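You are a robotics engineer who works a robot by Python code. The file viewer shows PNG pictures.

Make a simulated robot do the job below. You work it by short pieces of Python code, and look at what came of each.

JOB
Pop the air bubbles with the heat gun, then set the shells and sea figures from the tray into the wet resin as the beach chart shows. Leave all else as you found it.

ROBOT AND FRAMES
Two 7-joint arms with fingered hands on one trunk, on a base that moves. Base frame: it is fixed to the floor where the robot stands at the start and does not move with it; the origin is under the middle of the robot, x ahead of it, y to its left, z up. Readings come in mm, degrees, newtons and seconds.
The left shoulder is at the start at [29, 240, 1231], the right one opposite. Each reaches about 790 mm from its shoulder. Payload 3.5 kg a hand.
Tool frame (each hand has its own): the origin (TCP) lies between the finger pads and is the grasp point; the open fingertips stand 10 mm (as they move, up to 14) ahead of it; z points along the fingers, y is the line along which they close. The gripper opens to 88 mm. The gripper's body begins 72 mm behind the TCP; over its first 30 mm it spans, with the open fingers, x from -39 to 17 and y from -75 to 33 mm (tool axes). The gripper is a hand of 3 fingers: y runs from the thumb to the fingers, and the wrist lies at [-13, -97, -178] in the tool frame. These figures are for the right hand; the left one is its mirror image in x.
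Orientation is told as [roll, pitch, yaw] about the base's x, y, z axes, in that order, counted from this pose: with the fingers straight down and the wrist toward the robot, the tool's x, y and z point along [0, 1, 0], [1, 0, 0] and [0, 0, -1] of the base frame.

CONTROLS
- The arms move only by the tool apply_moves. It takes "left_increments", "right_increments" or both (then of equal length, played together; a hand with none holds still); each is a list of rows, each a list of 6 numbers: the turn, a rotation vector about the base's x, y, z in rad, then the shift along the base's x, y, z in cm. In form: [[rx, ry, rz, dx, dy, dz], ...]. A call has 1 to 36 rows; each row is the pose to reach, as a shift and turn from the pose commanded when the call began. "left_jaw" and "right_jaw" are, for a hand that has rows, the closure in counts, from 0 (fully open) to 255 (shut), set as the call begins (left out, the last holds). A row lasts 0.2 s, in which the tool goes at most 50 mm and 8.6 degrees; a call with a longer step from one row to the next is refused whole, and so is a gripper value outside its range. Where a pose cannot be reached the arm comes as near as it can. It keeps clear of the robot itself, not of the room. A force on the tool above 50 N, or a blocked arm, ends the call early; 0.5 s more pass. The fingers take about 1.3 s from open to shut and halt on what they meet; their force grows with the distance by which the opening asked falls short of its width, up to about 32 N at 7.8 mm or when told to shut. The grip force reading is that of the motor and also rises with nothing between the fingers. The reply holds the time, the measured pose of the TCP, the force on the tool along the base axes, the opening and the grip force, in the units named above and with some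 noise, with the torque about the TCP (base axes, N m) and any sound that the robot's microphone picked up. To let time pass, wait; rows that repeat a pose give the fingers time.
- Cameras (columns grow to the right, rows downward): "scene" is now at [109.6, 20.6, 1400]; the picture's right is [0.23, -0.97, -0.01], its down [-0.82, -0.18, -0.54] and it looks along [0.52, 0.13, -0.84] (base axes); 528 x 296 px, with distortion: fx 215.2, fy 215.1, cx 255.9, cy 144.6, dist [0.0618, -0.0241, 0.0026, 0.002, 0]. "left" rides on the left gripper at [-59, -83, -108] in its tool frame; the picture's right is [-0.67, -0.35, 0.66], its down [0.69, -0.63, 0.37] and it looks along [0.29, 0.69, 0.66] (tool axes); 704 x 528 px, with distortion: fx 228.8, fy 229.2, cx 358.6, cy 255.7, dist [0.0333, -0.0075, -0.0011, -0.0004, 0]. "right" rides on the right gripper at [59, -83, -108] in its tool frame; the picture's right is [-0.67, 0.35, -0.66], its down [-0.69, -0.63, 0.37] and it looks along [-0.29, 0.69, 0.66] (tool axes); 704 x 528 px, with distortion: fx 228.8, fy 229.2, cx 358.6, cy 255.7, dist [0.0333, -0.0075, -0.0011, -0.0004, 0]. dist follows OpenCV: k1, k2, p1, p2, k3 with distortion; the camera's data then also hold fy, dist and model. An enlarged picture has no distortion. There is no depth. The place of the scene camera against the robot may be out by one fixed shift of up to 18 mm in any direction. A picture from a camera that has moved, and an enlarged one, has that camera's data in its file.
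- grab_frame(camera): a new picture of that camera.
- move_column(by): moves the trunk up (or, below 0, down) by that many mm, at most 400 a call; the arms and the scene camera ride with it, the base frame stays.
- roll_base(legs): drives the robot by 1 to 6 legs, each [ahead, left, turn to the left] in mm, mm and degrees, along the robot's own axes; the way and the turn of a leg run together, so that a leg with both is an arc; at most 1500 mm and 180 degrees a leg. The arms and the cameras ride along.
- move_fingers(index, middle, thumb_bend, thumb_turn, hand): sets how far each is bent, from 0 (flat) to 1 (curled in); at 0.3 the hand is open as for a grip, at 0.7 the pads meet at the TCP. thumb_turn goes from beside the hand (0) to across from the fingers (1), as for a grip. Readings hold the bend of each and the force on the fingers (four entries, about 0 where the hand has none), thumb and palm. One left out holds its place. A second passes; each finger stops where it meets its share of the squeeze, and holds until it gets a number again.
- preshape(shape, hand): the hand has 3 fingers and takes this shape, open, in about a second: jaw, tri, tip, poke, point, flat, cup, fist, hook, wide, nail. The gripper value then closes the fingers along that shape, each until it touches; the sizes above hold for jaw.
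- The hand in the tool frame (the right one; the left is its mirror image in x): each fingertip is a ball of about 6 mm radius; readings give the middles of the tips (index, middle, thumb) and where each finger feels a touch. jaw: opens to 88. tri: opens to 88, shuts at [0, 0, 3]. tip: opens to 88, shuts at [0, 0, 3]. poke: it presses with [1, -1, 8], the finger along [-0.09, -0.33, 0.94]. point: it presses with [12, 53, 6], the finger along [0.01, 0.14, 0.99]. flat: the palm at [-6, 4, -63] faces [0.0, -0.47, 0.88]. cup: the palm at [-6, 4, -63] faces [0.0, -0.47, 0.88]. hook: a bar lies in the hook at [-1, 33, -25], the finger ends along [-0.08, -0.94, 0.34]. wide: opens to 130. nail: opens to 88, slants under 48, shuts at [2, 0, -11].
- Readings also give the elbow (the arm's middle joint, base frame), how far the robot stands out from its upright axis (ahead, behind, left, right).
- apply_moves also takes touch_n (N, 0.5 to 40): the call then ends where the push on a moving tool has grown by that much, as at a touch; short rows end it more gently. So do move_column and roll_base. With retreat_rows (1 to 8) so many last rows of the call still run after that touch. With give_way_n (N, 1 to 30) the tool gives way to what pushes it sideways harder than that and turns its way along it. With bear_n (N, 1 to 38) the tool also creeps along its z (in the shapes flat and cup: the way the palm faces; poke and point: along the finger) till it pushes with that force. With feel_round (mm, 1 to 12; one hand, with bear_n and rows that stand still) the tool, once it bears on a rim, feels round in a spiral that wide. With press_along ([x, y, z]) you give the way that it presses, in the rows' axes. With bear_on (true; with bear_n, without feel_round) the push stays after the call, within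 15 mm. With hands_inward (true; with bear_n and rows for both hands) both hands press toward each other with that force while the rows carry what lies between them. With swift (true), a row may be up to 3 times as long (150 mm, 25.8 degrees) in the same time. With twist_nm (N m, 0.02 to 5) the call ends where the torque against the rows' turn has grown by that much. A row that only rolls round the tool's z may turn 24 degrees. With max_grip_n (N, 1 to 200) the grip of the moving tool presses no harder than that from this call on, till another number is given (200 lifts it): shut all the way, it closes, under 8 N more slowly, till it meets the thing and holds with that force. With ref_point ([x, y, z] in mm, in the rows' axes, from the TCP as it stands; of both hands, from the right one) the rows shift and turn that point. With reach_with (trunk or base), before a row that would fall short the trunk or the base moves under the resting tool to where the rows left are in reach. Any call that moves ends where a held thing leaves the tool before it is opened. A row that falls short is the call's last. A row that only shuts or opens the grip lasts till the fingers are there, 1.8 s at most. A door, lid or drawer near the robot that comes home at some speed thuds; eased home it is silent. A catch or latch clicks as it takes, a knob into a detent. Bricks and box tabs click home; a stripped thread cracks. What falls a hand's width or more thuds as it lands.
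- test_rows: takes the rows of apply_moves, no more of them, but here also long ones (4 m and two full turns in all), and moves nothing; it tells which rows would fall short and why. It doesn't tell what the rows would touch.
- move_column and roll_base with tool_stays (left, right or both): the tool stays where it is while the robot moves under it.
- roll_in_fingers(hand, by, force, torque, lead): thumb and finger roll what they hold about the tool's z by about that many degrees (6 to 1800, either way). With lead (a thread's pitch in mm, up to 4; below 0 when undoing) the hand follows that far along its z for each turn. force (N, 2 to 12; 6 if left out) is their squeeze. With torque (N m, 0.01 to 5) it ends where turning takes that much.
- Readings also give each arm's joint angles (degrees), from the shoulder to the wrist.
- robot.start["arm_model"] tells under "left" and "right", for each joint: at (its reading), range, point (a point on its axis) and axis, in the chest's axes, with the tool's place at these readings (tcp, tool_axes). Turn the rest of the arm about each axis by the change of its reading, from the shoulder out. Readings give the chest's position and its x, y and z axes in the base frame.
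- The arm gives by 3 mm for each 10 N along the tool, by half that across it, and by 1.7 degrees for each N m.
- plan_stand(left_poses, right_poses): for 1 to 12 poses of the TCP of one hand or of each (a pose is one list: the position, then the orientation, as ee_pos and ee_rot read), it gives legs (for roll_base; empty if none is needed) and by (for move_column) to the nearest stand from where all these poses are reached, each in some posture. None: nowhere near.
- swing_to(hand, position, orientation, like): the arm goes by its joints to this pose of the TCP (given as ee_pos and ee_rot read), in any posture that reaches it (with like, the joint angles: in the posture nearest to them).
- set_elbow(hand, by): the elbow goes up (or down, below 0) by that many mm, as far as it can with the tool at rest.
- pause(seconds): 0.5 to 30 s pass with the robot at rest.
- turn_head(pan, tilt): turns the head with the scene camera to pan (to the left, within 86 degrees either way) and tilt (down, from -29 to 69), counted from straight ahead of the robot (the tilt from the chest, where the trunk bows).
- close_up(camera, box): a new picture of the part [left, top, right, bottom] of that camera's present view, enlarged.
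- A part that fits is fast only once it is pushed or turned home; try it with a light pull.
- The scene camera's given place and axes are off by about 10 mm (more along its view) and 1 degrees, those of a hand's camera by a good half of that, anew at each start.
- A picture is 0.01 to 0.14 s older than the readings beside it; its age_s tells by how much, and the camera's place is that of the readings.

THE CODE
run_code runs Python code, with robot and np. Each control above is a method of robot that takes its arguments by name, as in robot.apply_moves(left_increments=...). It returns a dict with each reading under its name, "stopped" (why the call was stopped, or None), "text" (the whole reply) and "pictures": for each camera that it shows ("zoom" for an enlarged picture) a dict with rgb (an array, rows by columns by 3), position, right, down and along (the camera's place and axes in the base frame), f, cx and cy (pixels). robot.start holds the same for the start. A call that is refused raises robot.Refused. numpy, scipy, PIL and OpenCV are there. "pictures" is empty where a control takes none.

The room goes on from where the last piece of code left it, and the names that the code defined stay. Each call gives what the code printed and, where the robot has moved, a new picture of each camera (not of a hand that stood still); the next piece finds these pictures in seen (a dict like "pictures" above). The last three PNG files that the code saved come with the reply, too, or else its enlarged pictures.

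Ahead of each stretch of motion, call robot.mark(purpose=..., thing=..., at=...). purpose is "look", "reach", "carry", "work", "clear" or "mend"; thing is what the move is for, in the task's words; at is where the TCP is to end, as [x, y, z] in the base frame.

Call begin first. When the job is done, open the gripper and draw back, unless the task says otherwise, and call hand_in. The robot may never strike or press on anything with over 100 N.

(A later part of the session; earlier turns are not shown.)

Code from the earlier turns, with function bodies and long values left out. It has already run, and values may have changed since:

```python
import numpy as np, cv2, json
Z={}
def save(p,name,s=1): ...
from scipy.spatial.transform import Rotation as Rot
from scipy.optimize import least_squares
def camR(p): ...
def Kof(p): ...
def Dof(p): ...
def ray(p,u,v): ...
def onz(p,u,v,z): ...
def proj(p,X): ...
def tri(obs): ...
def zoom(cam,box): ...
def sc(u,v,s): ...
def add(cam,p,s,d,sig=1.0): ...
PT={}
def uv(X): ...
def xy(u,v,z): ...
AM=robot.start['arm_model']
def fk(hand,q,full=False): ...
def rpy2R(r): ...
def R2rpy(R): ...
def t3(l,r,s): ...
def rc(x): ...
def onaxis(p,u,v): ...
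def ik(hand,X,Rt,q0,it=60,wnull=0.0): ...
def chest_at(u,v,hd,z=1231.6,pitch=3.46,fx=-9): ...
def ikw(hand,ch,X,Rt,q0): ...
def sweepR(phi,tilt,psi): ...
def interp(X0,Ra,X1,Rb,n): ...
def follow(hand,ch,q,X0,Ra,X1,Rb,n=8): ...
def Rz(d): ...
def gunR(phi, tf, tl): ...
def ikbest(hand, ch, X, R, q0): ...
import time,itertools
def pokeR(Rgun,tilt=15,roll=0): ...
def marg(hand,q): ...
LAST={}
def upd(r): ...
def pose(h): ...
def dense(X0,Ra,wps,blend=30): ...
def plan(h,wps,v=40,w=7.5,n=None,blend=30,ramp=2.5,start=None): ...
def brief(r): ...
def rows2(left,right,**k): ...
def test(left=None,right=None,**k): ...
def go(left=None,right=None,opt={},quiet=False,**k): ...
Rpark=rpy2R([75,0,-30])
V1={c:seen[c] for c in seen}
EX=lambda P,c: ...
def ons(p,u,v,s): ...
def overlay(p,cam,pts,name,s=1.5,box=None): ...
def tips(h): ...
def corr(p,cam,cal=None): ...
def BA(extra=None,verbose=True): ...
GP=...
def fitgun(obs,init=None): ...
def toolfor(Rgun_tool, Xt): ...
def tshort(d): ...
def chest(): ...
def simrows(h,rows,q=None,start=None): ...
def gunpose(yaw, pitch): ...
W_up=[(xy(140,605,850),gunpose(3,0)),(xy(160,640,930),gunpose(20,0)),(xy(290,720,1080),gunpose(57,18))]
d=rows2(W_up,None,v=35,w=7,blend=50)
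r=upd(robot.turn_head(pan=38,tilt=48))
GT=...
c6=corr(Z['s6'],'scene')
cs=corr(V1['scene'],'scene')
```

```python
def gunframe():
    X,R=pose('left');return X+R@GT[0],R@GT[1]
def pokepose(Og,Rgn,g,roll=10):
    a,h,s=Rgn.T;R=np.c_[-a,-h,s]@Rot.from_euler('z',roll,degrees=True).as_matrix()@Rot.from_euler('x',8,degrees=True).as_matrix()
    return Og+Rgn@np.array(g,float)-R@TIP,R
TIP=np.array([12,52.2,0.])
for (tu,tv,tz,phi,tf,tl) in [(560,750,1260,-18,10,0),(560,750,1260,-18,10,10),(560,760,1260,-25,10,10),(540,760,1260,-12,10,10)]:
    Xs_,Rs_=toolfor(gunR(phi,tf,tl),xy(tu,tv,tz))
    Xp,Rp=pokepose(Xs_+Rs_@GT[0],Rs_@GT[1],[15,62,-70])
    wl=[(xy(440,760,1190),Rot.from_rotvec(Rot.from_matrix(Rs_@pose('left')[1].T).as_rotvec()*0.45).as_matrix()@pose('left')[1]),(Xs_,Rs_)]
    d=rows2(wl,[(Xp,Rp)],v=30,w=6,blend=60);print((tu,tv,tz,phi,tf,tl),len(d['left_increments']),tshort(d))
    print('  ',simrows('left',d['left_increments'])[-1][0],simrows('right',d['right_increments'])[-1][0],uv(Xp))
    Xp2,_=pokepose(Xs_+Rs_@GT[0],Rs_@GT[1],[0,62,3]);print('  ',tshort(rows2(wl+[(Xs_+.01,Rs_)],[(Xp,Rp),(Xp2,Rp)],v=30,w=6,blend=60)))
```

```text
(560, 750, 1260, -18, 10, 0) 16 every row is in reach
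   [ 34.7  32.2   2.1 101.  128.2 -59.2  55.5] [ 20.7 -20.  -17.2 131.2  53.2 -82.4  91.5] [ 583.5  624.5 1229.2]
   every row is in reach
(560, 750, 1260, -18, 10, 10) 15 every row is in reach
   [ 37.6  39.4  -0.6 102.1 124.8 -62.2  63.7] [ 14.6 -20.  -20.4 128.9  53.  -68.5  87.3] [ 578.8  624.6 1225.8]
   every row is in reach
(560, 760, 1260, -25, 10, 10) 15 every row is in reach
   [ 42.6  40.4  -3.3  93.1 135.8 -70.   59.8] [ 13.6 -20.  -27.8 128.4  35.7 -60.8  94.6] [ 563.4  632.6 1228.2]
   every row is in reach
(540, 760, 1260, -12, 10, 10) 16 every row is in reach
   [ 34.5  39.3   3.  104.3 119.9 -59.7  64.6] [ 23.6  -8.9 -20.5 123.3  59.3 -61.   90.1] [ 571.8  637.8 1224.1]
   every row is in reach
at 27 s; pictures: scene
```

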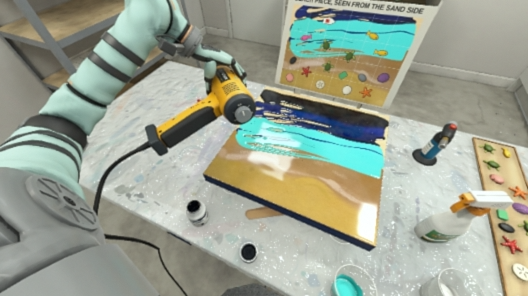

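```python
def canvas_frame():
    FL,FR,BL,BR=[PT[k] for k in('FL','FR','BL','BR')];c=(FL+FR+BL+BR)/4
    ex=(FR-FL+BR-BL);ey=(BL-FL+BR-FR);ex[2]=0;ey[2]=0;ex/=np.linalg.norm(ex);ey/=np.linalg.norm(ey)
    ex=ex+np.array([ey[1],-ey[0],0]);ex/=np.linalg.norm(ex);ey=np.array([-ex[1],ex[0],0])
    return c-ex*228.6-ey*228.6,ex,ey
CO,CX,CY=canvas_frame();print(CO,CX,CY,np.degrees(np.arctan2(CY[1],CY[0])))
def cxy(a,b,h=0): return CO+CX*a+CY*b+np.array([0,0,h])
def hdg(): return LAST['robot x, y, heading'][2]
def zoom(cam,box):
    p=dict(robot.close_up(camera=cam,box=[int(b) for b in box])['pictures']['zoom']);p['hd']=hdg();return p
def grab(cam):
    p=dict(robot.grab_frame(camera=cam)['pictures'][cam]);p['hd']=hdg();return p
def warp(p,cam,O,ex,ey,w,h,res):
    A,Bq=np.meshgrid((np.arange(int(w/res))+.5)*res,h-(np.arange(int(h/res))+.5)*res)
    Xw=O+A.reshape(-1,1)*ex+Bq.reshape(-1,1)*ey;q=corr(p,cam);U=proj(q,Xw).astype(np.float32)
    front=((Xw-q['position'])@q['along'])>0
    H,W=p['rgb'].shape[:2];mx,my=U[:,0].reshape(A.shape),U[:,1].reshape(A.shape)
    m=np.minimum(np.minimum(mx,W-1-mx),np.minimum(my,H-1-my));m[~front.reshape(A.shape)]=-1
    return cv2.remap(p['rgb'],mx,my,cv2.INTER_CUBIC),m
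def mosaic(cam,O,ex,ey,w,h,res=0.4,mag=5.0,full=None):
    g=full or grab(cam);H,W=g['rgb'].shape[:2]
    pts=np.array([O+ex*a+ey*b for a in np.linspace(0,w,15) for b in np.linspace(0,h,15)]);q=corr(g,cam)
    U=proj(q,pts[((pts-q['position'])@q['along'])>20]);lo=np.maximum(U.min(0)-2,0);hi=np.minimum(U.max(0)+2,[W,H])
    bw,bh=W/mag,H/mag;nx=int(np.ceil(max(hi[0]-lo[0]-bw,0)/(bw*.88)))+1;ny=int(np.ceil(max(hi[1]-lo[1]-bh,0)/(bh*.88)))+1
    out=None
    for x in np.linspace(lo[0],max(hi[0]-bw,lo[0]),nx):
        for y in np.linspace(lo[1],max(hi[1]-bh,lo[1]),ny):
            if not((U[:,0]>x-12)&(U[:,0]<x+bw+12)&(U[:,1]>y-12)&(U[:,1]<y+bh+12)).any():continue
            p=zoom(cam,[x,y,min(x+bw,W),min(y+bh,H)]);im,m=warp(p,cam,O,ex,ey,w,h,res)
            if out is None: out=np.zeros_like(im);best=np.zeros(m.shape)
            k=m>best;out[k]=im[k];best[k]=m[k]
    return out
t0=time.time();M0=mosaic('scene',cxy(-10,-10,1),CX,CY,477,477);print(time.time()-t0);save(M0,'a.png')
```

```text
[ 639.3 -102.9  870.6] [ 0.2 -1.   0. ] [1.  0.2 0. ] 13.498488347412641
17.315742015838623
at 27 s; pictures: a.png
```

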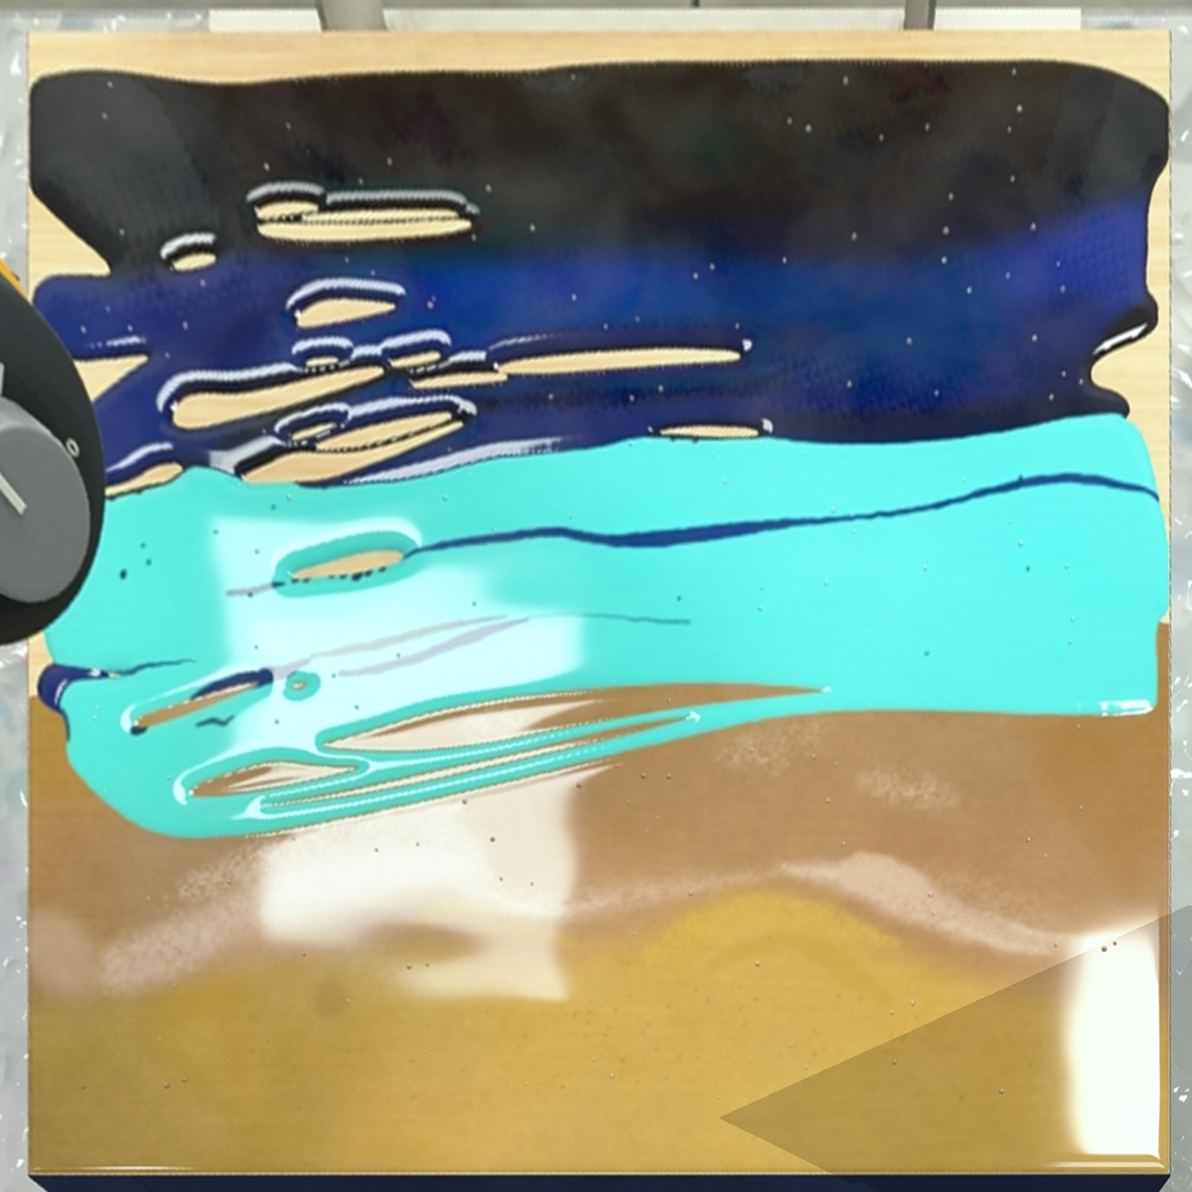

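```python
Xs_,Rs_=toolfor(gunR(-14,10,6),xy(545,765,1255))
Xp,Rp=pokepose(Xs_+Rs_@GT[0],Rs_@GT[1],[25,66,-75])
wl=[(xy(430,760,1185),Rot.from_rotvec(Rot.from_matrix(Rs_@pose('left')[1].T).as_rotvec()*0.5).as_matrix()@pose('left')[1]),(Xs_,Rs_)]
robot.mark(purpose='reach',thing='heat gun switch',at=[float(x) for x in Xp])
r=upd(robot.preshape(shape='point',hand='right'));print(r['right_fingertips'],r['right_bend'])
d=rows2(wl,[(Xp,Rp)],v=28,w=6,blend=60);s=tshort(d);print(s);assert 'every' in s
r=go(left=wl,right=[(Xp,Rp)],v=28,w=6,blend=60);print(r['left_finger forces'])
r=upd(robot.turn_head(pan=14,tilt=42))
```

```text
[[12.8, 53.9, 0.2], [-7.7, -6.3, -46.3], [14.5, 27.4, -23.1]] [0.28, 0.98, 1.0, 0.63]
every row is in reach
t 32.7 stopped=None
 l [869.0, -357.3, 1254.8] [-96.0, -7.1, -10.0] F[0.2, 0.3, -7.2] T[0.0, -0.7, -0.03] w69.1 g31.2 q[35, 36, 3, 102, 124, -60, 60]
 r [749.8, -419.2, 1210.2] [98.3, 0.5, 7.1] F[-0.7, -0.2, -0.4] T[-0.08, -0.01, 0.0] w0.3 g0.1 q[32, 12, -32, 126, 44, -47, 112]
 left_touch: [[-4.0, 35.8, -17.0], [9.2, 31.6, 3.3], [0.8, -37.0, -19.2]]
 left joints allow a turn about the tool's z of: [90.0, -90.0]
 right joints allow a turn about the tool's z of: [60.0, -340.0]
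[21.6, 12.4, 0.1, 0.0, 43.2, 0.0]
at 34 s; pictures: scene, right, left
```

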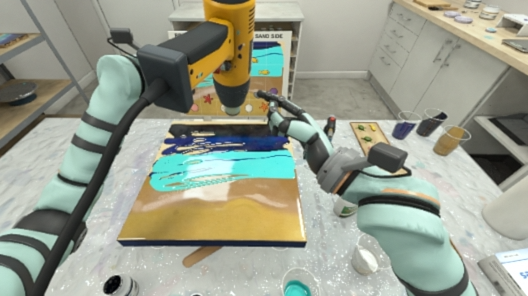

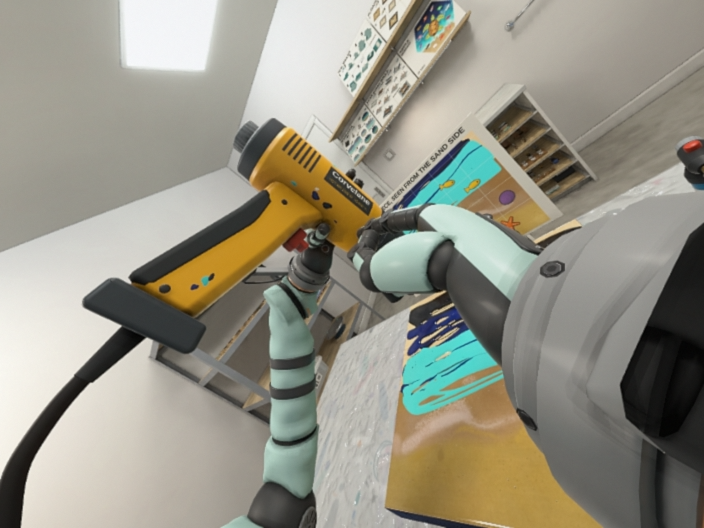

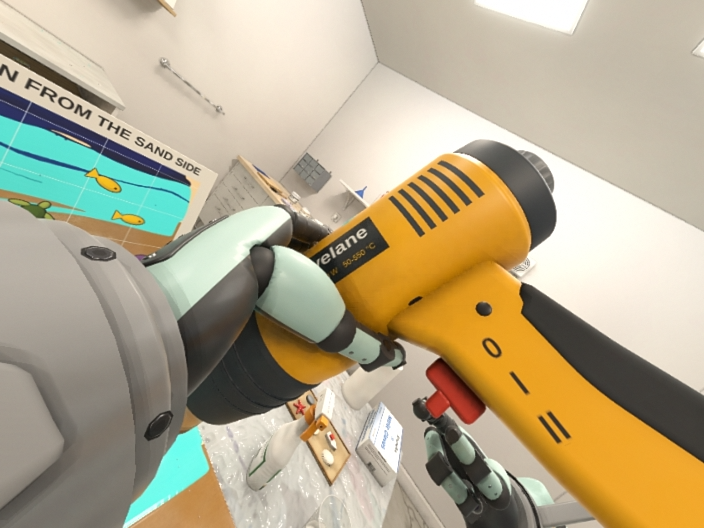

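```python
Z['l7']=zoom('left',[340,200,640,500]);save(Z['l7'],'a.png',1.5)
Z['r7']=zoom('right',[250,180,410,300]);save(Z['r7'],'b.png',1.5)
Z['s7']=zoom('scene',[170,40,310,130]);save(Z['s7'],'c.png',2)
Og,Rgn=gunframe()
for nm,cam,s in(('l7','left',1.5),('r7','right',1.5),('s7','scene',2)):
    q=corr(Z[nm],cam);print(nm,{k:((proj(q,Og+Rgn@GP[k])[0]+.5)*s-.5).round() for k in('screw0','O','I','II','labelTR','labelBR','knob')},'rtip',((proj(q,tips('right'))+.5)*s-.5).round().tolist(),'ltip',((proj(q,tips('left')[2])+.5)*s-.5).round())
```

```text
l7 {'screw0': array([516., 275.]), 'O': array([540., 378.]), 'I': array([613., 467.]), 'II': array([707., 578.]), 'labelTR': array([202.,  38.]), 'labelBR': array([260., 117.]), 'knob': array([406., 531.])} rtip [[358.0, 555.0], [470.0, 764.0], [440.0, 625.0]] ltip [[275. 408.]]
r7 {'screw0': array([134., 244.]), 'O': array([131., 326.]), 'I': array([ 90., 383.]), 'II': array([ 44., 445.]), 'labelTR': array([340., 127.]), 'labelBR': array([290., 200.]), 'knob': array([285., 441.])} rtip [[713.0, 346.0], [1024.0, 670.0], [766.0, 381.0]] ltip [[483. 314.]]
s7 {'screw0': array([299., -37.]), 'O': array([278.,  24.]), 'I': array([254.,  54.]), 'II': array([226.,  86.]), 'labelTR': array([ 337., -100.]), 'labelBR': array([303., -58.]), 'knob': array([321., 170.])} rtip [[659.0, 346.0], [834.0, 612.0], [752.0, 423.0]] ltip [[450. 170.]]
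at 34 s; pictures: a.png, b.png, c.png
```

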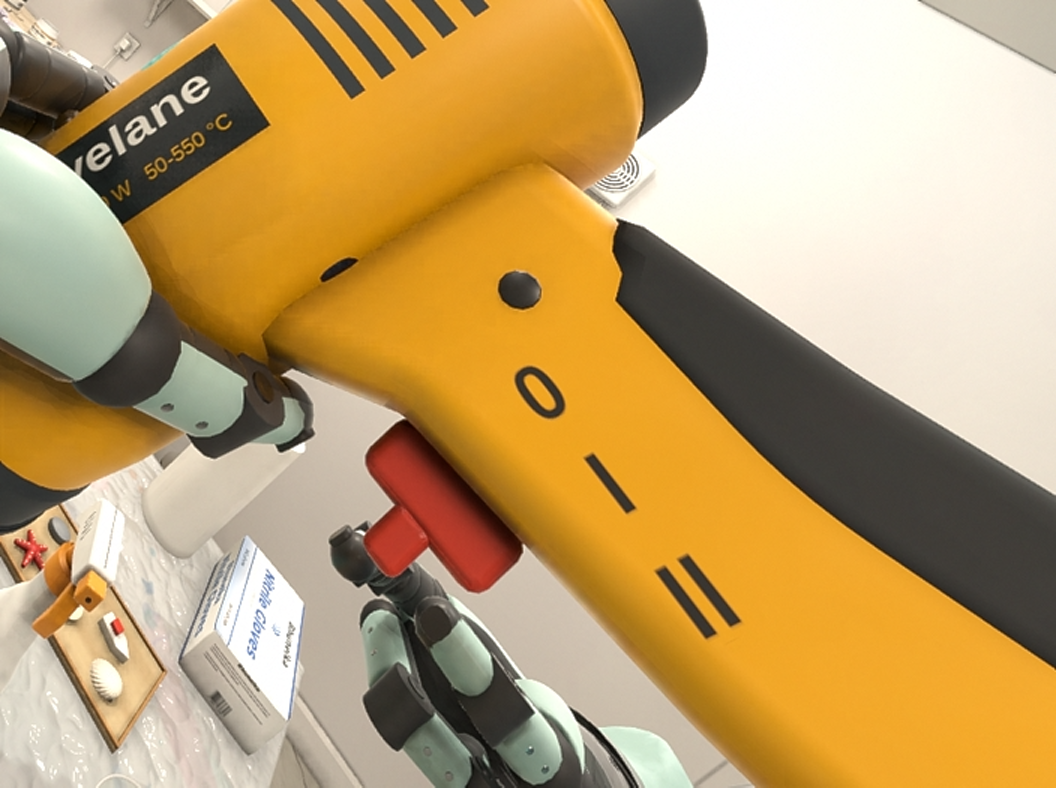

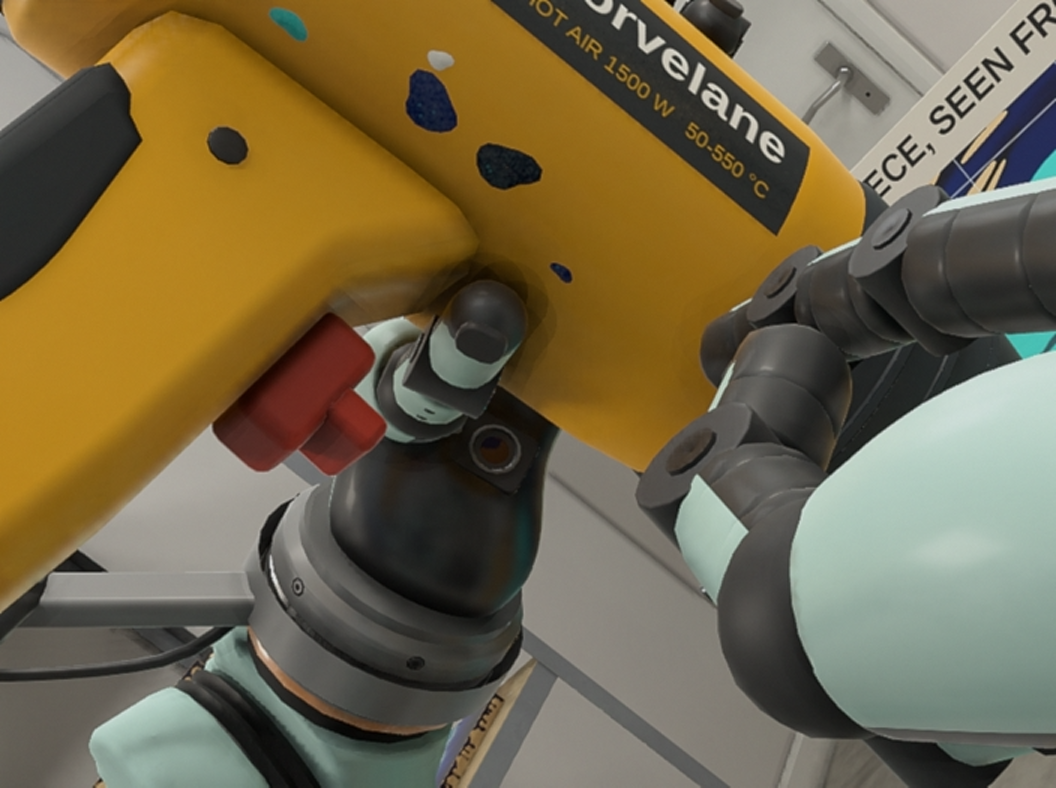

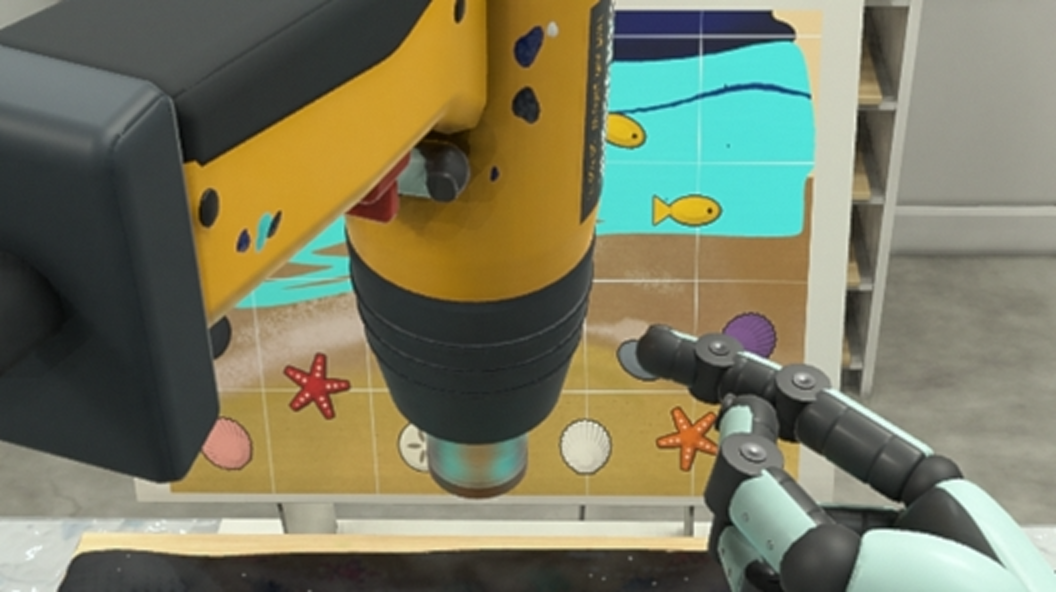

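```python
GP['screw0m']=GP['screw0']*[1,1,-1];GP['knobm']=GP['knob']*[1,1,-1];GP['labelTLm']=GP['labelTL']*[1,1,-1]
GT=fitgun([('left',Z['l7'],1.5,dict(screw0=(520,290),O=(540,393),I=(609,483),II=(698,596),labelTR=(215,44),labelBR=(271,125),knob=(396,540,2))),
 ('right',Z['r7'],1.5,dict(screw0m=(227,145),knobm=(338,434,2),labelTLm=(808,146,3))),('scene',Z['s7'],2,dict(nozzle=(478,480,2)))],GT)
print('rot from ideal',np.degrees(Rot.from_matrix(GT[1]@np.diag([1,-1,-1.])).as_rotvec()))
Og,Rgn=gunframe();tog=lambda X:Rgn.T@(np.array(X)-Og)
def ong(p,cam,u,v,s_,k=1.5):
    o,d=ray(corr(p,cam),*sc(u,v,k));o=tog(o);d=Rgn.T@d;return o+d*(s_-o[2])/d[2]
for k,(a,b,s_) in dict(plate_a_bot=(406,420,7),plate_a_top=(364,460,7),plate_b_top=(476,594,7),plate_b_bot=(523,547,7),knob_a_bot=(397,506,6),knob_a_top=(363,539,6),knob_b_top=(393,578,6),knob_b_bot=(428,545,6)).items():print('L',k,ong(Z['l7'],'left',a,b,s_))
for k,(a,b,s_) in dict(plate_a_bot=(330,312,-7),plate_a_top=(378,355,-6),plate_b_top=(262,474,-6),plate_b_bot=(213,428,-7),knob_a_bot=(350,388,-3),knob_a_top=(389,425,-3),knob_b_top=(333,477,-3),knob_b_bot=(300,450,-3)).items():print('R',k,ong(Z['r7'],'right',a,b,s_))
print('left thumb',tog(tips('left')[2]),'right tips',[tog(t) for t in tips('right')])
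```

```text
res 2.1 rot [0.  1.2 1.6] t [-12.8  -2.2  -9.5]
rot from ideal [-8.  16.3  2.6]
L plate_a_bot [-12.1  56.4   7. ]
L plate_a_top [-2.7 58.4  7. ]
L plate_b_top [-7.4 79.9  7. ]
L plate_b_bot [-16.7  77.8   7. ]
L knob_a_bot [-3.6 66.1  6. ]
L knob_a_top [ 3.7 67.7  6. ]
L knob_b_top [ 2.3 73.8  6. ]
L knob_b_bot [-4.8 72.3  6. ]
R plate_a_bot [-10.5  54.9  -7. ]
R plate_a_top [-0.4 55.6 -6. ]
R plate_b_top [-7.  84.4 -6. ]
R plate_b_bot [-16.6  83.   -7. ]
R knob_a_bot [-1.1 61.8 -3. ]
R knob_a_top [ 7.2 63.4 -3. ]
R knob_b_top [ 3.2 76.8 -3. ]
R knob_b_bot [-3.2 76.  -3. ]
left thumb [ 10.5  40.5 -11.3] right tips [array([ 20.6,  69. , -74.1]), array([  29.7,  124.6, -130.8]), array([  14. ,   91.9, -101.5])]
at 34 s; pictures: none, as the robot has not moved
```

```python
TIP=np.array(LAST['right_fingertips'][0])
NN=np.array([.978,.21,0]);SD=np.array([-.21,.978,0])
robot.mark(purpose='reach',thing='heat gun switch',at=[float(x) for x in pokepose(Og,Rgn,[3,59,2])[0]])
w=[pokepose(Og,Rgn,[10,59.5,-30]),pokepose(Og,Rgn,[8,59.5,2])]
s=tshort(rows2(None,w,v=15,blend=15));print(s)
r=go(right=w,v=15,blend=15)
Og,Rgn=gunframe();print([tog(t) for t in tips('right')])
Z['l8']=zoom('left',[370,310,510,450]);save(Z['l8'],'a.png',1.2)
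Z['r8']=zoom('right',[310,190,440,300]);save(Z['r8'],'b.png',1.2)
```

```text
every row is in reach
t 36.1 stopped=None
 l [868.0, -357.5, 1254.4] [-96.0, -7.1, -9.9] F[-0.2, -0.4, -8.4] T[-0.03, -0.67, -0.05] w69.7 g31.9 q[35, 36, 3, 102, 124, -60, 60]
 r [760.2, -346.3, 1235.1] [99.0, -1.3, 7.7] F[0.5, 0.4, -0.4] T[0.0, 0.0, 0.01] w0.3 g0.0 q[45, 8, -40, 116, 29, -43, 126]
 left_touch: [[-5.5, 35.4, -19.1], [10.4, 32.7, 2.8], [0.8, -37.2, -20.1]]
 right joints allow a turn about the tool's z of: [60.0, -330.0]
[array([ 7.8, 55.9,  2.7]), array([ 19.5, 110.6, -54.4]), array([  2.4,  78.7, -25. ])]
at 36 s; pictures: scene, right, a.png, b.png
```

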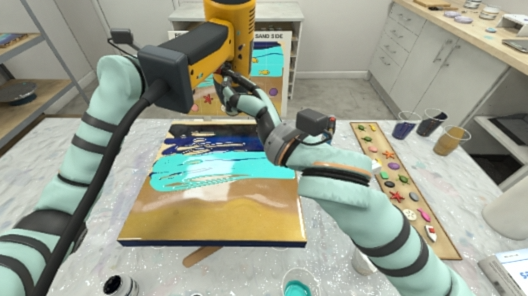

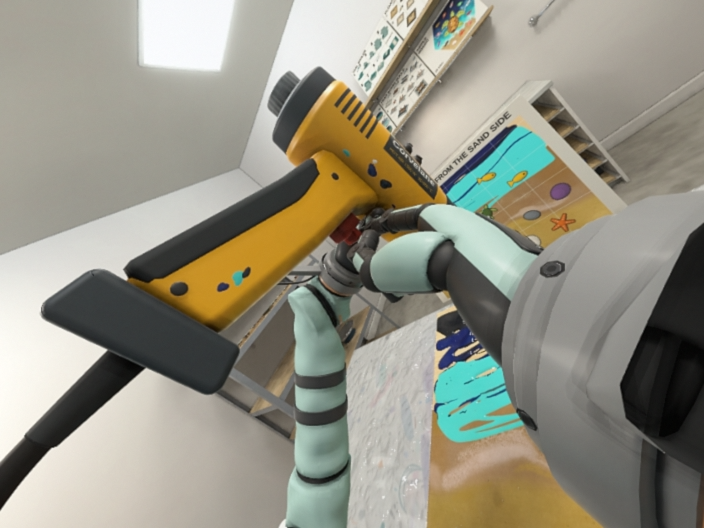

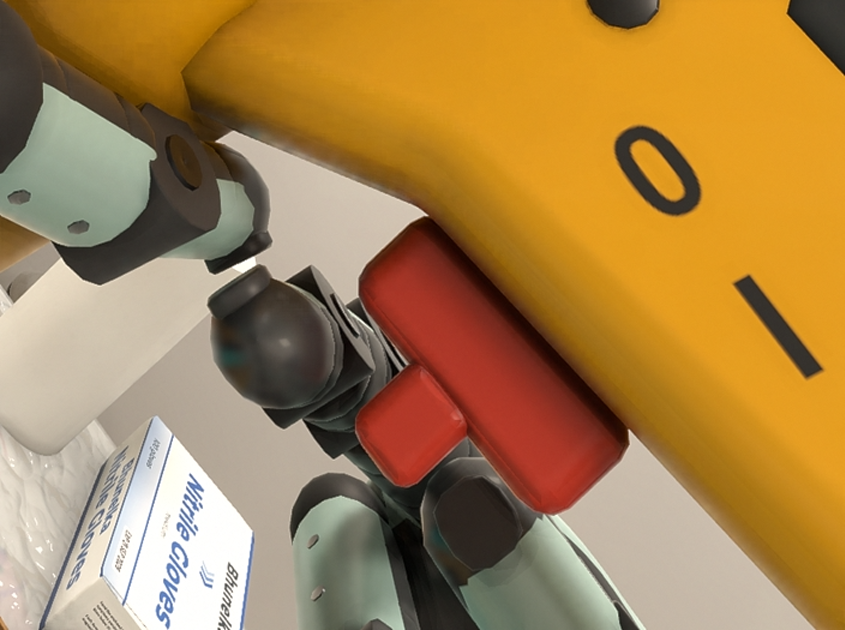

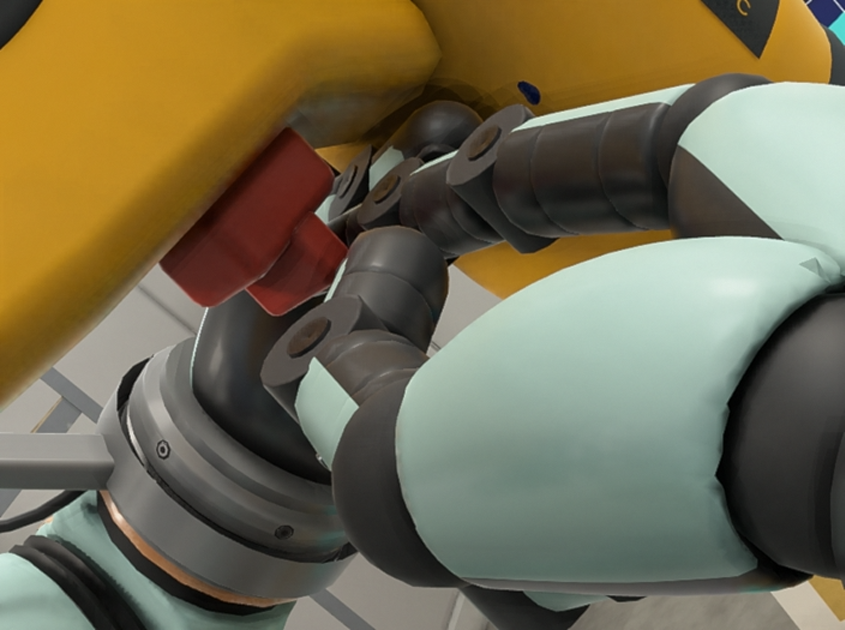

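```python
print('ball',ong(Z['l8'],'left',273,345,2.7,1.2),'knob a side',ong(Z['l8'],'left',385,392,5,1.2),'plate top',ong(Z['l8'],'left',385,335,6,1.2))
def aim(a,b,d=80,dtf=0):
    s=np.clip((a-25)/410,-.3,1);t=np.clip((b-40)/400,0,1)
    phi=(-5-20*s)*(1-t)+(18-15*s)*t;tf=-10*(1-t)+(13+7*s)*t+dtf
    Rgn=gunR(phi,tf,0)@np.diag([1,-1,-1.]);A=cxy(a,b);Og=A-Rgn[:,0]*(d+159)
    R=Rgn@GT[1].T;return Og-R@GT[0],R
def chain(h,wps):
    X0,Ra=pose(h);return [[*map(float,Rot.from_matrix(R@Ra.T).as_rotvec()),*map(float,(X-X0)/10)] for X,R in wps]
Xr=np.array([782.,-715,1091]);rp=[pokepose(Og,Rgn,[20,75,-80])]
for lanes in ([420,360,300],[240,170,100,35]):
    w=[aim(250,200,200),aim(-90,lanes[0],90)]
    for i,b in enumerate(lanes):
        aa=[-90,80,260,440][::1 if i%2==0 else -1];w+=[aim(a,b) for a in aa]
    rr=chain('right',rp+[(Xr,Rpark)]*(len(w)-1))
    print(lanes,tshort(dict(left_increments=chain('left',w),right_increments=rr)))
    for (X,R),o in zip(w,simrows('left',chain('left',w))):print('  ',uv(X).round(),o[0].round(),round(o[1]),'hend',uv(X+R@(GT[0]+GT[1]@[-95,230,0])).round(),'elb',uv(o[2][3]).round())
```

```text
ball [ 8.7 57.6  2.7] knob a side [ 0.6 65.6  5. ] plate top [-2.1 61.7  6. ]
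[420, 360, 300] left hand would fall short: row 2, 3, 4, 5, 6, 10, 11 (row 2: the arm is stretched; short by 98.0 mm and 6.0 degrees; another posture of the arm reaches the last pose
   [ 506.  795. 1220.] [ 27.  33.   6. 101. 121. -52.  62.] 0 hend [ 471.  566. 1322.] elb [ 240.  505. 1016.]
   [ 164.  982. 1107.] [ 45.  46.  30.  20. 152. -86.  15.] 64 hend [ 236.  748. 1172.] elb [ 211.  585. 1151.]
   [ 164.  984. 1097.] [ 44.  46.  26.  20. 157. -85.  14.] 68 hend [ 236.  750. 1162.] elb [ 214.  586. 1146.]
   [ 335.  973. 1095.] [ 57.  38.  18.   6. 159. -89.   1.] 18 hend [ 382.  730. 1147.] elb [ 270.  592. 1102.]
   [ 515.  961. 1092.] [ 61.  23.  14.  11. 154. -80. -10.] 0 hend [ 536.  712. 1131.] elb [ 356.  618. 1122.]
   [ 695.  950. 1088.] [ 62.   7.  10.  23. 146. -61. -20.] 29 hend [ 689.  698. 1114.] elb [ 446.  611. 1135.]
   [ 695.  906. 1093.] [ 59.   8.   5.  29. 144. -63.  -9.] 0 hend [ 672.  659. 1139.] elb [ 429.  591. 1086.]
   [ 515.  916. 1095.] [ 41.  23.   6.  53. 145. -62.   7.] 0 hend [ 520.  669. 1152.] elb [ 319.  557. 1034.]
   [ 335.  926. 1097.] [ 38.  37.  14.  41. 156. -76.  13.] 0 hend [ 368.  684. 1164.] elb [ 244.  553. 1061.]
   [ 165.  935. 1099.] [ 41.  49.  22.  20. 161. -91.  20.] 37 hend [ 224.  702. 1176.] elb [ 200.  577. 1146.]
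   [ 165.  887. 1100.] [  40.   52.   24.   18.  161. -100.   26.] 9 hend [ 211.  655. 1190.] elb [ 186.  567. 1148.]
   [ 336.  879. 1099.] [ 27.  36.  18.  61. 149. -73.  25.] 0 hend [ 354.  641. 1181.] elb [ 225.  507. 1026.]
   [ 516.  871. 1098.] [ 32.  22.   7.  70. 137. -60.  21.] 0 hend [ 504.  629. 1171.] elb [ 301.  521. 1004.]
   [ 696.  863. 1097.] [ 46.   7.   0.  55. 131. -55.  10.] 0 hend [ 655.  622. 1162.] elb [ 407.  554. 1031.]
[240, 170, 100, 35] every row is in reach
   [ 506.  795. 1220.] [ 27.  33.   6. 101. 121. -52.  62.] 0 hend [ 471.  566. 1322.] elb [ 240.  505. 1016.]
   [ 166.  839. 1110.] [ 24.  49.  32.  44. 157. -95.  39.] 0 hend [ 199.  610. 1212.] elb [ 163.  493. 1068.]
   [ 166.  839. 1100.] [ 24.  49.  32.  42. 158. -97.  37.] 0 hend [ 199.  610. 1202.] elb [ 165.  496. 1068.]
   [ 336.  833. 1100.] [ 19.  33.  23.  74. 143. -75.  38.] 0 hend [ 340.  599. 1196.] elb [ 220.  469. 1002.]
   [ 516.  826. 1099.] [ 25.  20.  10.  82. 128. -63.  35.] 0 hend [ 489.  592. 1190.] elb [298. 488. 981.]
   [ 696.  820. 1099.] [ 38.   6.   0.  69. 119. -56.  26.] 0 hend [ 639.  588. 1184.] elb [ 400.  523. 1001.]
   [ 696.  770. 1100.] [ 31.   8.  -6.  82. 116. -54.  39.] 0 hend [ 621.  553. 1206.] elb [378. 497. 980.]
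   [ 517.  774. 1100.] [ 17.  23.   6.  94. 128. -61.  45.] 0 hend [ 472.  551. 1209.] elb [271. 453. 970.]
   [ 337.  779. 1100.] [  9.  35.  22.  87. 146. -73.  44.] 0 hend [ 324.  553. 1213.] elb [194. 422. 995.]
   [ 167.  783. 1099.] [ 11.  47.  34.  59. 161. -94.  45.] 0 hend [ 185.  560. 1217.] elb [ 147.  437. 1044.]
   [ 167.  727. 1098.] [  2.  44.  41.  71. 161. -99.  56.] 0 hend [ 170.  511. 1230.] elb [ 146.  393. 1026.]
   [ 337.  725. 1099.] [  3.  29.  29.  97. 144. -82.  58.] 0 hend [ 308.  509. 1228.] elb [207. 385. 975.]
   [ 517.  722. 1099.] [ 11.  17.  11. 105. 124. -71.  59.] 0 hend [ 454.  513. 1226.] elb [288. 414. 950.]
   [ 696.  720. 1099.] [ 24.   2.  -3.  92. 109. -63.  53.] 0 hend [ 602.  520. 1224.] elb [392. 457. 960.]
   [ 696.  672. 1097.] [ 18.   2.  -7. 100. 109. -64.  60.] 0 hend [ 586.  491. 1236.] elb [381. 427. 947.]
   [ 517.  672. 1097.] [  4.  18.   9. 113. 126. -70.  64.] 0 hend [ 439.  477. 1238.] elb [270. 378. 947.]
   [ 338.  673. 1097.] [ -6.  31.  29. 105. 149. -82.  60.] 0 hend [ 294.  468. 1239.] elb [188. 338. 980.]
   [ 168.  674. 1096.] [  -2.   37.   50.   79.  161. -110.   70.] 0 hend [ 157.  465. 1239.] elb [ 161.  364. 1004.]
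at 36 s; pictures: scene
```

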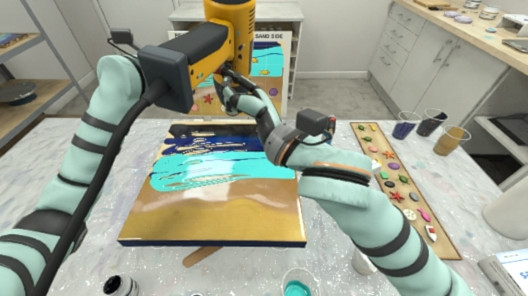

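```python
ch=chest()
def gun_from_q(q):
    x,R,P,A=fk('left',q,True);X=ch[1]@x+ch[0];R=ch[1]@R
    return X+R@GT[0],R@GT[1],P@ch[1].T+ch[0],X,R
def solve_aim(a,b,d,q0):
    A=cxy(a,b);lo,hi=np.array(AM['left']['range']).T
    def res(q):
        Og,Rgn,P,X,R=gun_from_q(q);he=uv(Og+Rgn@[-95,230,0])
        return np.r_[(Og+Rgn[:,0]*(159+d)-A)*2,Rgn[:2,0]*25,max(0,q[4]-140)*.6,max(0,32-q[3])*.6,max(0,q[5]+45)*.6,max(0,q[3]-125)*.6,max(0,480-he[1])*.2,(q[2]-12)*.15,(q[5]+65)*.03]
    s=least_squares(res,q0,bounds=(lo+5,hi-5));Og,Rgn,P,X,R=gun_from_q(s.x);a_=uv(Rgn[:,0]);y=uv(-Rgn[:,1])
    return s.x,np.degrees([np.arctan2(-y[0],y[1]),np.arctan2(a_[1],-a_[2]),np.arctan2(-a_[0],-a_[2])]),np.abs(s.fun[:3]).max()/2,uv(Og+Rgn@[-95,230,0])
for b in (425,300,170,35):
    for a in (-90,30,230,430):
        q,o,e,he=solve_aim(a,b,80,[30,25,10,70,130,-60,20]);print(a,b,'phi,tf,tl',o.round(),q.round(),round(e,1),he.round())
```

```text
-90 425 phi,tf,tl [56.  5.  5.] [ 45.  36.  37.  30. 141. -43. -19.] 0.1 [ 372.  868. 1174.]
30 425 phi,tf,tl [40.  1.  1.] [ 48.  34.  22.  31. 140. -44.  -4.] 0.0 [ 429.  841. 1197.]
230 425 phi,tf,tl [25.  2.  0.] [ 54.  21.  15.  31. 139. -44.  -5.] 0.0 [ 570.  805. 1196.]
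430 425 phi,tf,tl [37. 15. -1.] [ 65.  -6.  53.  20. 142. -52. -59.] 2.8 [ 802.  757. 1146.]
-90 300 phi,tf,tl [39. -2.  1.] [ 19.  44.  25.  61. 140. -45.  20.] 0.0 [ 304.  731. 1207.]
30 300 phi,tf,tl [26. -0.  0.] [ 20.  39.  16.  70. 140. -45.  23.] 0.0 [ 377.  696. 1205.]
230 300 phi,tf,tl [0. 0. 0.] [ 36.  24.  12.  63. 132. -65.  32.] 0.0 [ 475.  671. 1205.]
430 300 phi,tf,tl [-10.  -0.   0.] [ 55.   7.  12.  40. 124. -65.  20.] 0.0 [ 634.  676. 1205.]
-90 170 phi,tf,tl [35. -2.  1.] [ -6.  39.  34.  90. 141. -45.  30.] 0.0 [ 295.  593. 1208.]
30 170 phi,tf,tl [21. -1.  1.] [ -4.  37.  23.  98. 140. -45.  31.] 0.0 [ 362.  560. 1206.]
230 170 phi,tf,tl [-6. -0. -0.] [ 15.  22.  12.  96. 128. -65.  46.] 0.0 [ 450.  542. 1205.]
430 170 phi,tf,tl [-6.  0.  0.] [ 27. -11.  12.  90.  95. -65.  45.] 0.0 [ 648.  544. 1205.]
-90 35 phi,tf,tl [39. -4.  1.] [-28.  27.  44. 112. 140. -44.  34.] 0.0 [ 305.  478. 1213.]
30 35 phi,tf,tl [32. -6. -0.] [-22.  18.  35. 126. 116. -44.  53.] 0.1 [ 393.  476. 1224.]
230 35 phi,tf,tl [-30.  -6.   3.] [  9.  17.  15. 106. 141. -96.  70.] 0.0 [ 374.  475. 1229.]
430 35 phi,tf,tl [-46.  -1.  -0.] [  25.  -11.   10.   93.  125. -110.   69.] 0.0 [ 510.  480. 1206.]
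at 36 s; pictures: none, as the robot has not moved
```

```python
from scipy.interpolate import RegularGridInterpolator as RGI
ga_=[-90,30,230,430];gb_=[35,170,300,425]
PHI=RGI((gb_,ga_),np.array([[15,5,-20,-28],[28,16,-5,-10],[38,26,6,0],[52,40,27,27.]]),bounds_error=False,fill_value=None)
TF=RGI((gb_,ga_),np.array([[-8,-8,-8,-5],[-2,-1,0,0],[0,0,1,4],[7,5,6,16.]]),bounds_error=False,fill_value=None)
def aim(a,b,d=80,dtf=0):
    Rgn=gunR(float(PHI((b,a))),float(TF((b,a)))+dtf,0)@np.diag([1,-1,-1.]);A=cxy(a,b);Og=A-Rgn[:,0]*(d+159)
    R=Rgn@GT[1].T;return Og-R@GT[0],R
for lanes in ([420,360,300,240],[170,100,35]):
    w=[aim(200,230,200),aim(-80,lanes[0],90)]
    for i,b in enumerate(lanes):
        aa=[-80,80,260,435][::1 if i%2==0 else -1];w+=[aim(a,b) for a in aa]
    rr=chain('right',rp+[(Xr,Rpark)]*(len(w)-1))
    print(lanes,tshort(dict(left_increments=chain('left',w),right_increments=rr)))
    print([o[0][3:6].round().tolist() for o in simrows('left',chain('left',w))])
```

```text
[420, 360, 300, 240] left hand would fall short: row 6 (row 6: the arm is stretched; short by 6.0 mm and 0.0 degrees; another posture of the arm reaches the last pose
[[98.0, 118.0, -49.0], [26.0, 127.0, -55.0], [17.0, 129.0, -58.0], [42.0, 120.0, -52.0], [43.0, 117.0, -49.0], [11.0, 131.0, -57.0], [5.0, 131.0, -65.0], [5.0, 139.0, -78.0], [5.0, 151.0, -81.0], [5.0, 160.0, -74.0], [5.0, 161.0, -87.0], [5.0, 161.0, -95.0], [5.0, 161.0, -92.0], [5.0, 161.0, -73.0], [5.0, 161.0, -84.0], [5.0, 161.0, -106.0], [5.0, 161.0, -111.0], [5.0, 161.0, -103.0]]
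[170, 100, 35] every row is in reach
[[98.0, 118.0, -49.0], [85.0, 138.0, -64.0], [84.0, 139.0, -65.0], [97.0, 133.0, -62.0], [97.0, 125.0, -60.0], [87.0, 108.0, -49.0], [96.0, 112.0, -54.0], [105.0, 130.0, -63.0], [104.0, 140.0, -65.0], [90.0, 148.0, -70.0], [94.0, 156.0, -78.0], [110.0, 147.0, -70.0], [111.0, 136.0, -65.0], [102.0, 118.0, -56.0]]
at 36 s; pictures: scene
```

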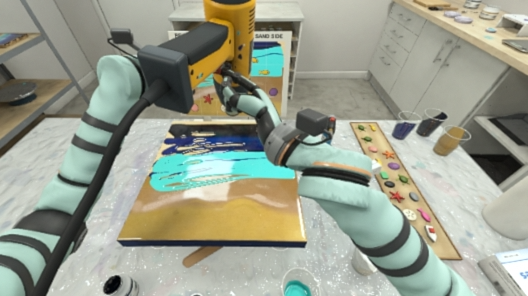

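```python
TF=RGI((gb_,ga_),np.array([[-8,-8,-8,-5],[-2,-1,0,0],[1,1,2,6],[11,8,9,21.]]),bounds_error=False,fill_value=None)
Og,Rgn=gunframe();X,R=pose('right')
d1=np.array([-5.2,1.2,0]);d2=d1+SD*15.3
robot.mark(purpose='work',thing='heat gun switch',at=[float(x) for x in X+Rgn@d2])
rows=[[0,0,0,*map(float,Rgn@g/10)] for g in [d1*.6,d1]+[d1+SD*k for k in(3,6,9,12,14,15.3)]]
r=upd(robot.apply_moves(right_increments=rows,touch_n=16));brief(r);print(r['right_finger forces'])
Og,Rgn=gunframe();print(tog(tips('right')[0]))
Z['l9']=zoom('left',[340,260,600,480]);save(Z['l9'],'a.png',1.2)
```

```text
t 38.2 stopped=None
 l [868.4, -357.6, 1254.4] [-96.0, -7.0, -9.9] F[-0.2, -0.1, -9.0] T[-0.01, -0.69, -0.06] w69.4 g32.2 q[35, 36, 3, 102, 124, -60, 60]
 r [742.2, -347.4, 1239.6] [99.0, -1.1, 7.8] F[0.2, -0.7, 0.0] T[0.03, -0.02, -0.02] w0.3 g0.1 q[45, 9, -42, 120, 25, -46, 133]
 left_touch: [[-5.1, 35.6, -18.6], [10.3, 32.4, 2.7], [1.2, -36.8, -18.4]]
 right_touch: [[11.7, 46.3, -1.2], -, -]
 right joints allow a turn about the tool's z of: [60.0, -330.0]
 heard: click, click
[0.9, 0.0, 0.1, 0.0, 0.0, 0.0]
[ 0.4 75.2  1.9]
at 38 s; pictures: scene, right, a.png
```

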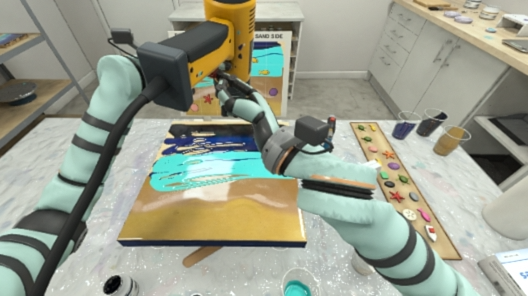

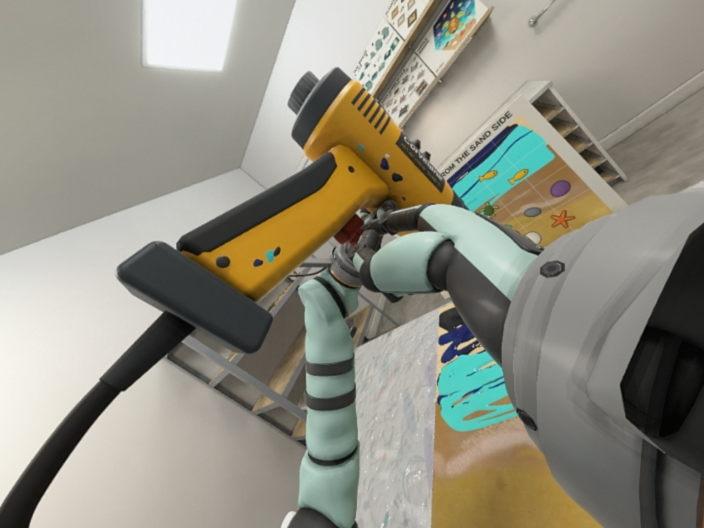

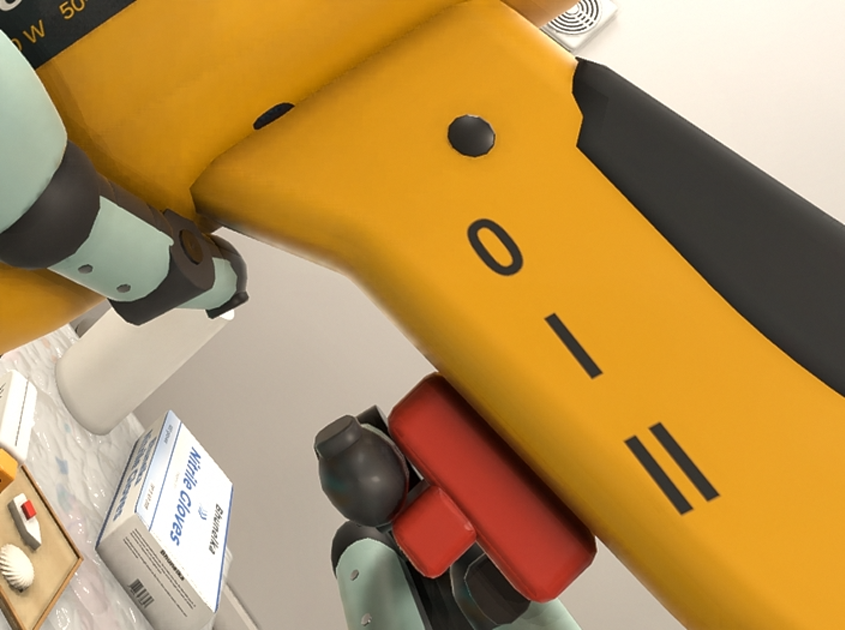

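```python
for k,(a,b,s_) in dict(screw=(471,135,17.4),I=(573,346,17),plate_a_top=(388,415,7),plate_b_top=(543,604,7),knob_a_top=(391,522,6),knob_b_top=(430,580,6),ball=(361,480,2)).items():print('L',k,ong(Z['l9'],'left',a,b,s_,1.2))
print(r['text'][-600:])
save(zoom('scene',[195,20,285,120]),'a.png',2)
```

```text
L screw [-37.3  47.7  17.4]
L I [-30.3  73.5  17. ]
L plate_a_top [-6.1 71.1  7. ]
L plate_b_top [-10.5  93.6   7. ]
L knob_a_top [ 0.8 81.1  6. ]
L knob_b_top [-0.  87.6  6. ]
L ball [ 2.2 76.1  2. ]
.0]
right_fingertips: [[12.3, 51.1, 0.5], [-8.3, -6.3, -48.6], [14.1, 26.0, -23.5]]
right_touch: [[11.7, 46.3, -1.2], -, -]
right_joint angles: [45.3, 9.2, -42.0, 119.9, 25.1, -45.8, 133.1]
right_elbow: [616.8, -752.6, 1025.2]
right joints allow a turn about the tool's z of: [60.0, -330.0]
trunk travel left (down, up): [-309.0, 146.0]
robot x, y, heading: [361.4, -518.5, -0.4]
stands out: [568.0, 263.0, 470.0, 311.0]
chest position: [355.7, -514.1, 1233.2]
chest axes: [[0.9981, -0.0045, -0.0616], [0.0045, 1.0, -0.0015], [0.0616, 0.0012, 0.9981]]
head pan, tilt: [13.9, 41.9]
heard: click, click
at 38 s; pictures: a.png
```

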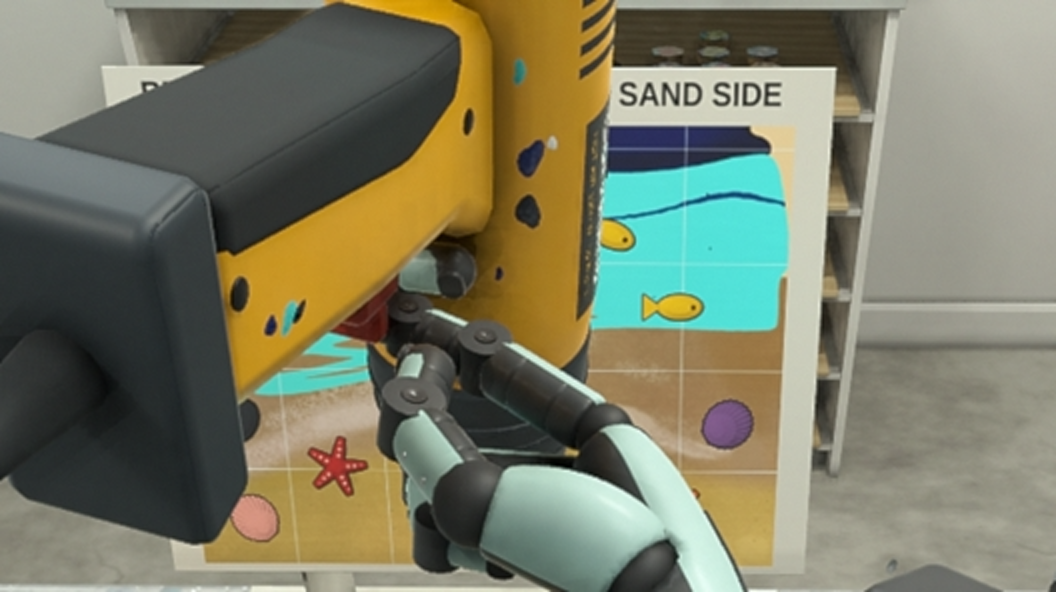

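```python
Og,Rgn=gunframe();X,R=pose('right')
wr=[(X+Rgn@[5,-3,-4],R),(X+Rgn@[14,0,-70],R),(Xr,Rpark)]
wl=[aim(120,260,210),aim(-75,415,85)]
rl=plan('left',wl,v=42,w=7.5,blend=80);rl=[[0.]*6]*3+rl
rr=plan('right',wr,v=35,blend=12,n=len(rl));rl+=[rl[-1]]*(len(rr)-len(rl))
d=dict(left_increments=rl,right_increments=rr);s=tshort(d);print(len(rl),s,np.round(np.array(rr[:5])[:,3:]*10@Rgn).tolist());assert 'every' in s
robot.mark(purpose='work',thing='air bubbles',at=[float(x) for x in wl[-1][0]])
r=upd(robot.apply_moves(**d));brief(r)
Z['l10']=zoom('left',[340,260,600,480]);save(Z['l10'],'a.png',1.0)
Og,Rgn=gunframe()
print('nozzle',uv(Og+Rgn@[159,0,0]))
```

```text
16 every row is in reach [[4.0, -2.0, -7.0], [8.0, -2.0, -27.0], [12.0, -1.0, -55.0], [17.0, -1.0, -83.0], [24.0, -3.0, -111.0]]
t 41.9 stopped=None
 l [997.0, 50.5, 1102.6] [-111.8, -6.1, 54.7] F[0.3, 0.0, -6.6] T[0.36, -0.3, -0.16] w69.1 g32.0 q[44, 33, 53, 35, 127, -57, -4]
 r [782.7, -712.8, 1093.3] [75.0, -0.3, -30.1] F[-0.3, 0.9, -0.2] T[-0.02, 0.01, -0.01] w0.3 g0.1 q[-2, 57, -10, 141, 26, -43, 134]
 left_touch: [[-4.7, 35.2, -20.1], [10.8, 31.8, 3.5], [0.3, -37.3, -18.7]]
 left joints allow a turn about the tool's z of: [0.0, -70.0]
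 right joints allow a turn about the tool's z of: [50.0, -330.0]
nozzle [166.  996.8 953.8]
at 42 s; pictures: scene, right, left, a.png
```

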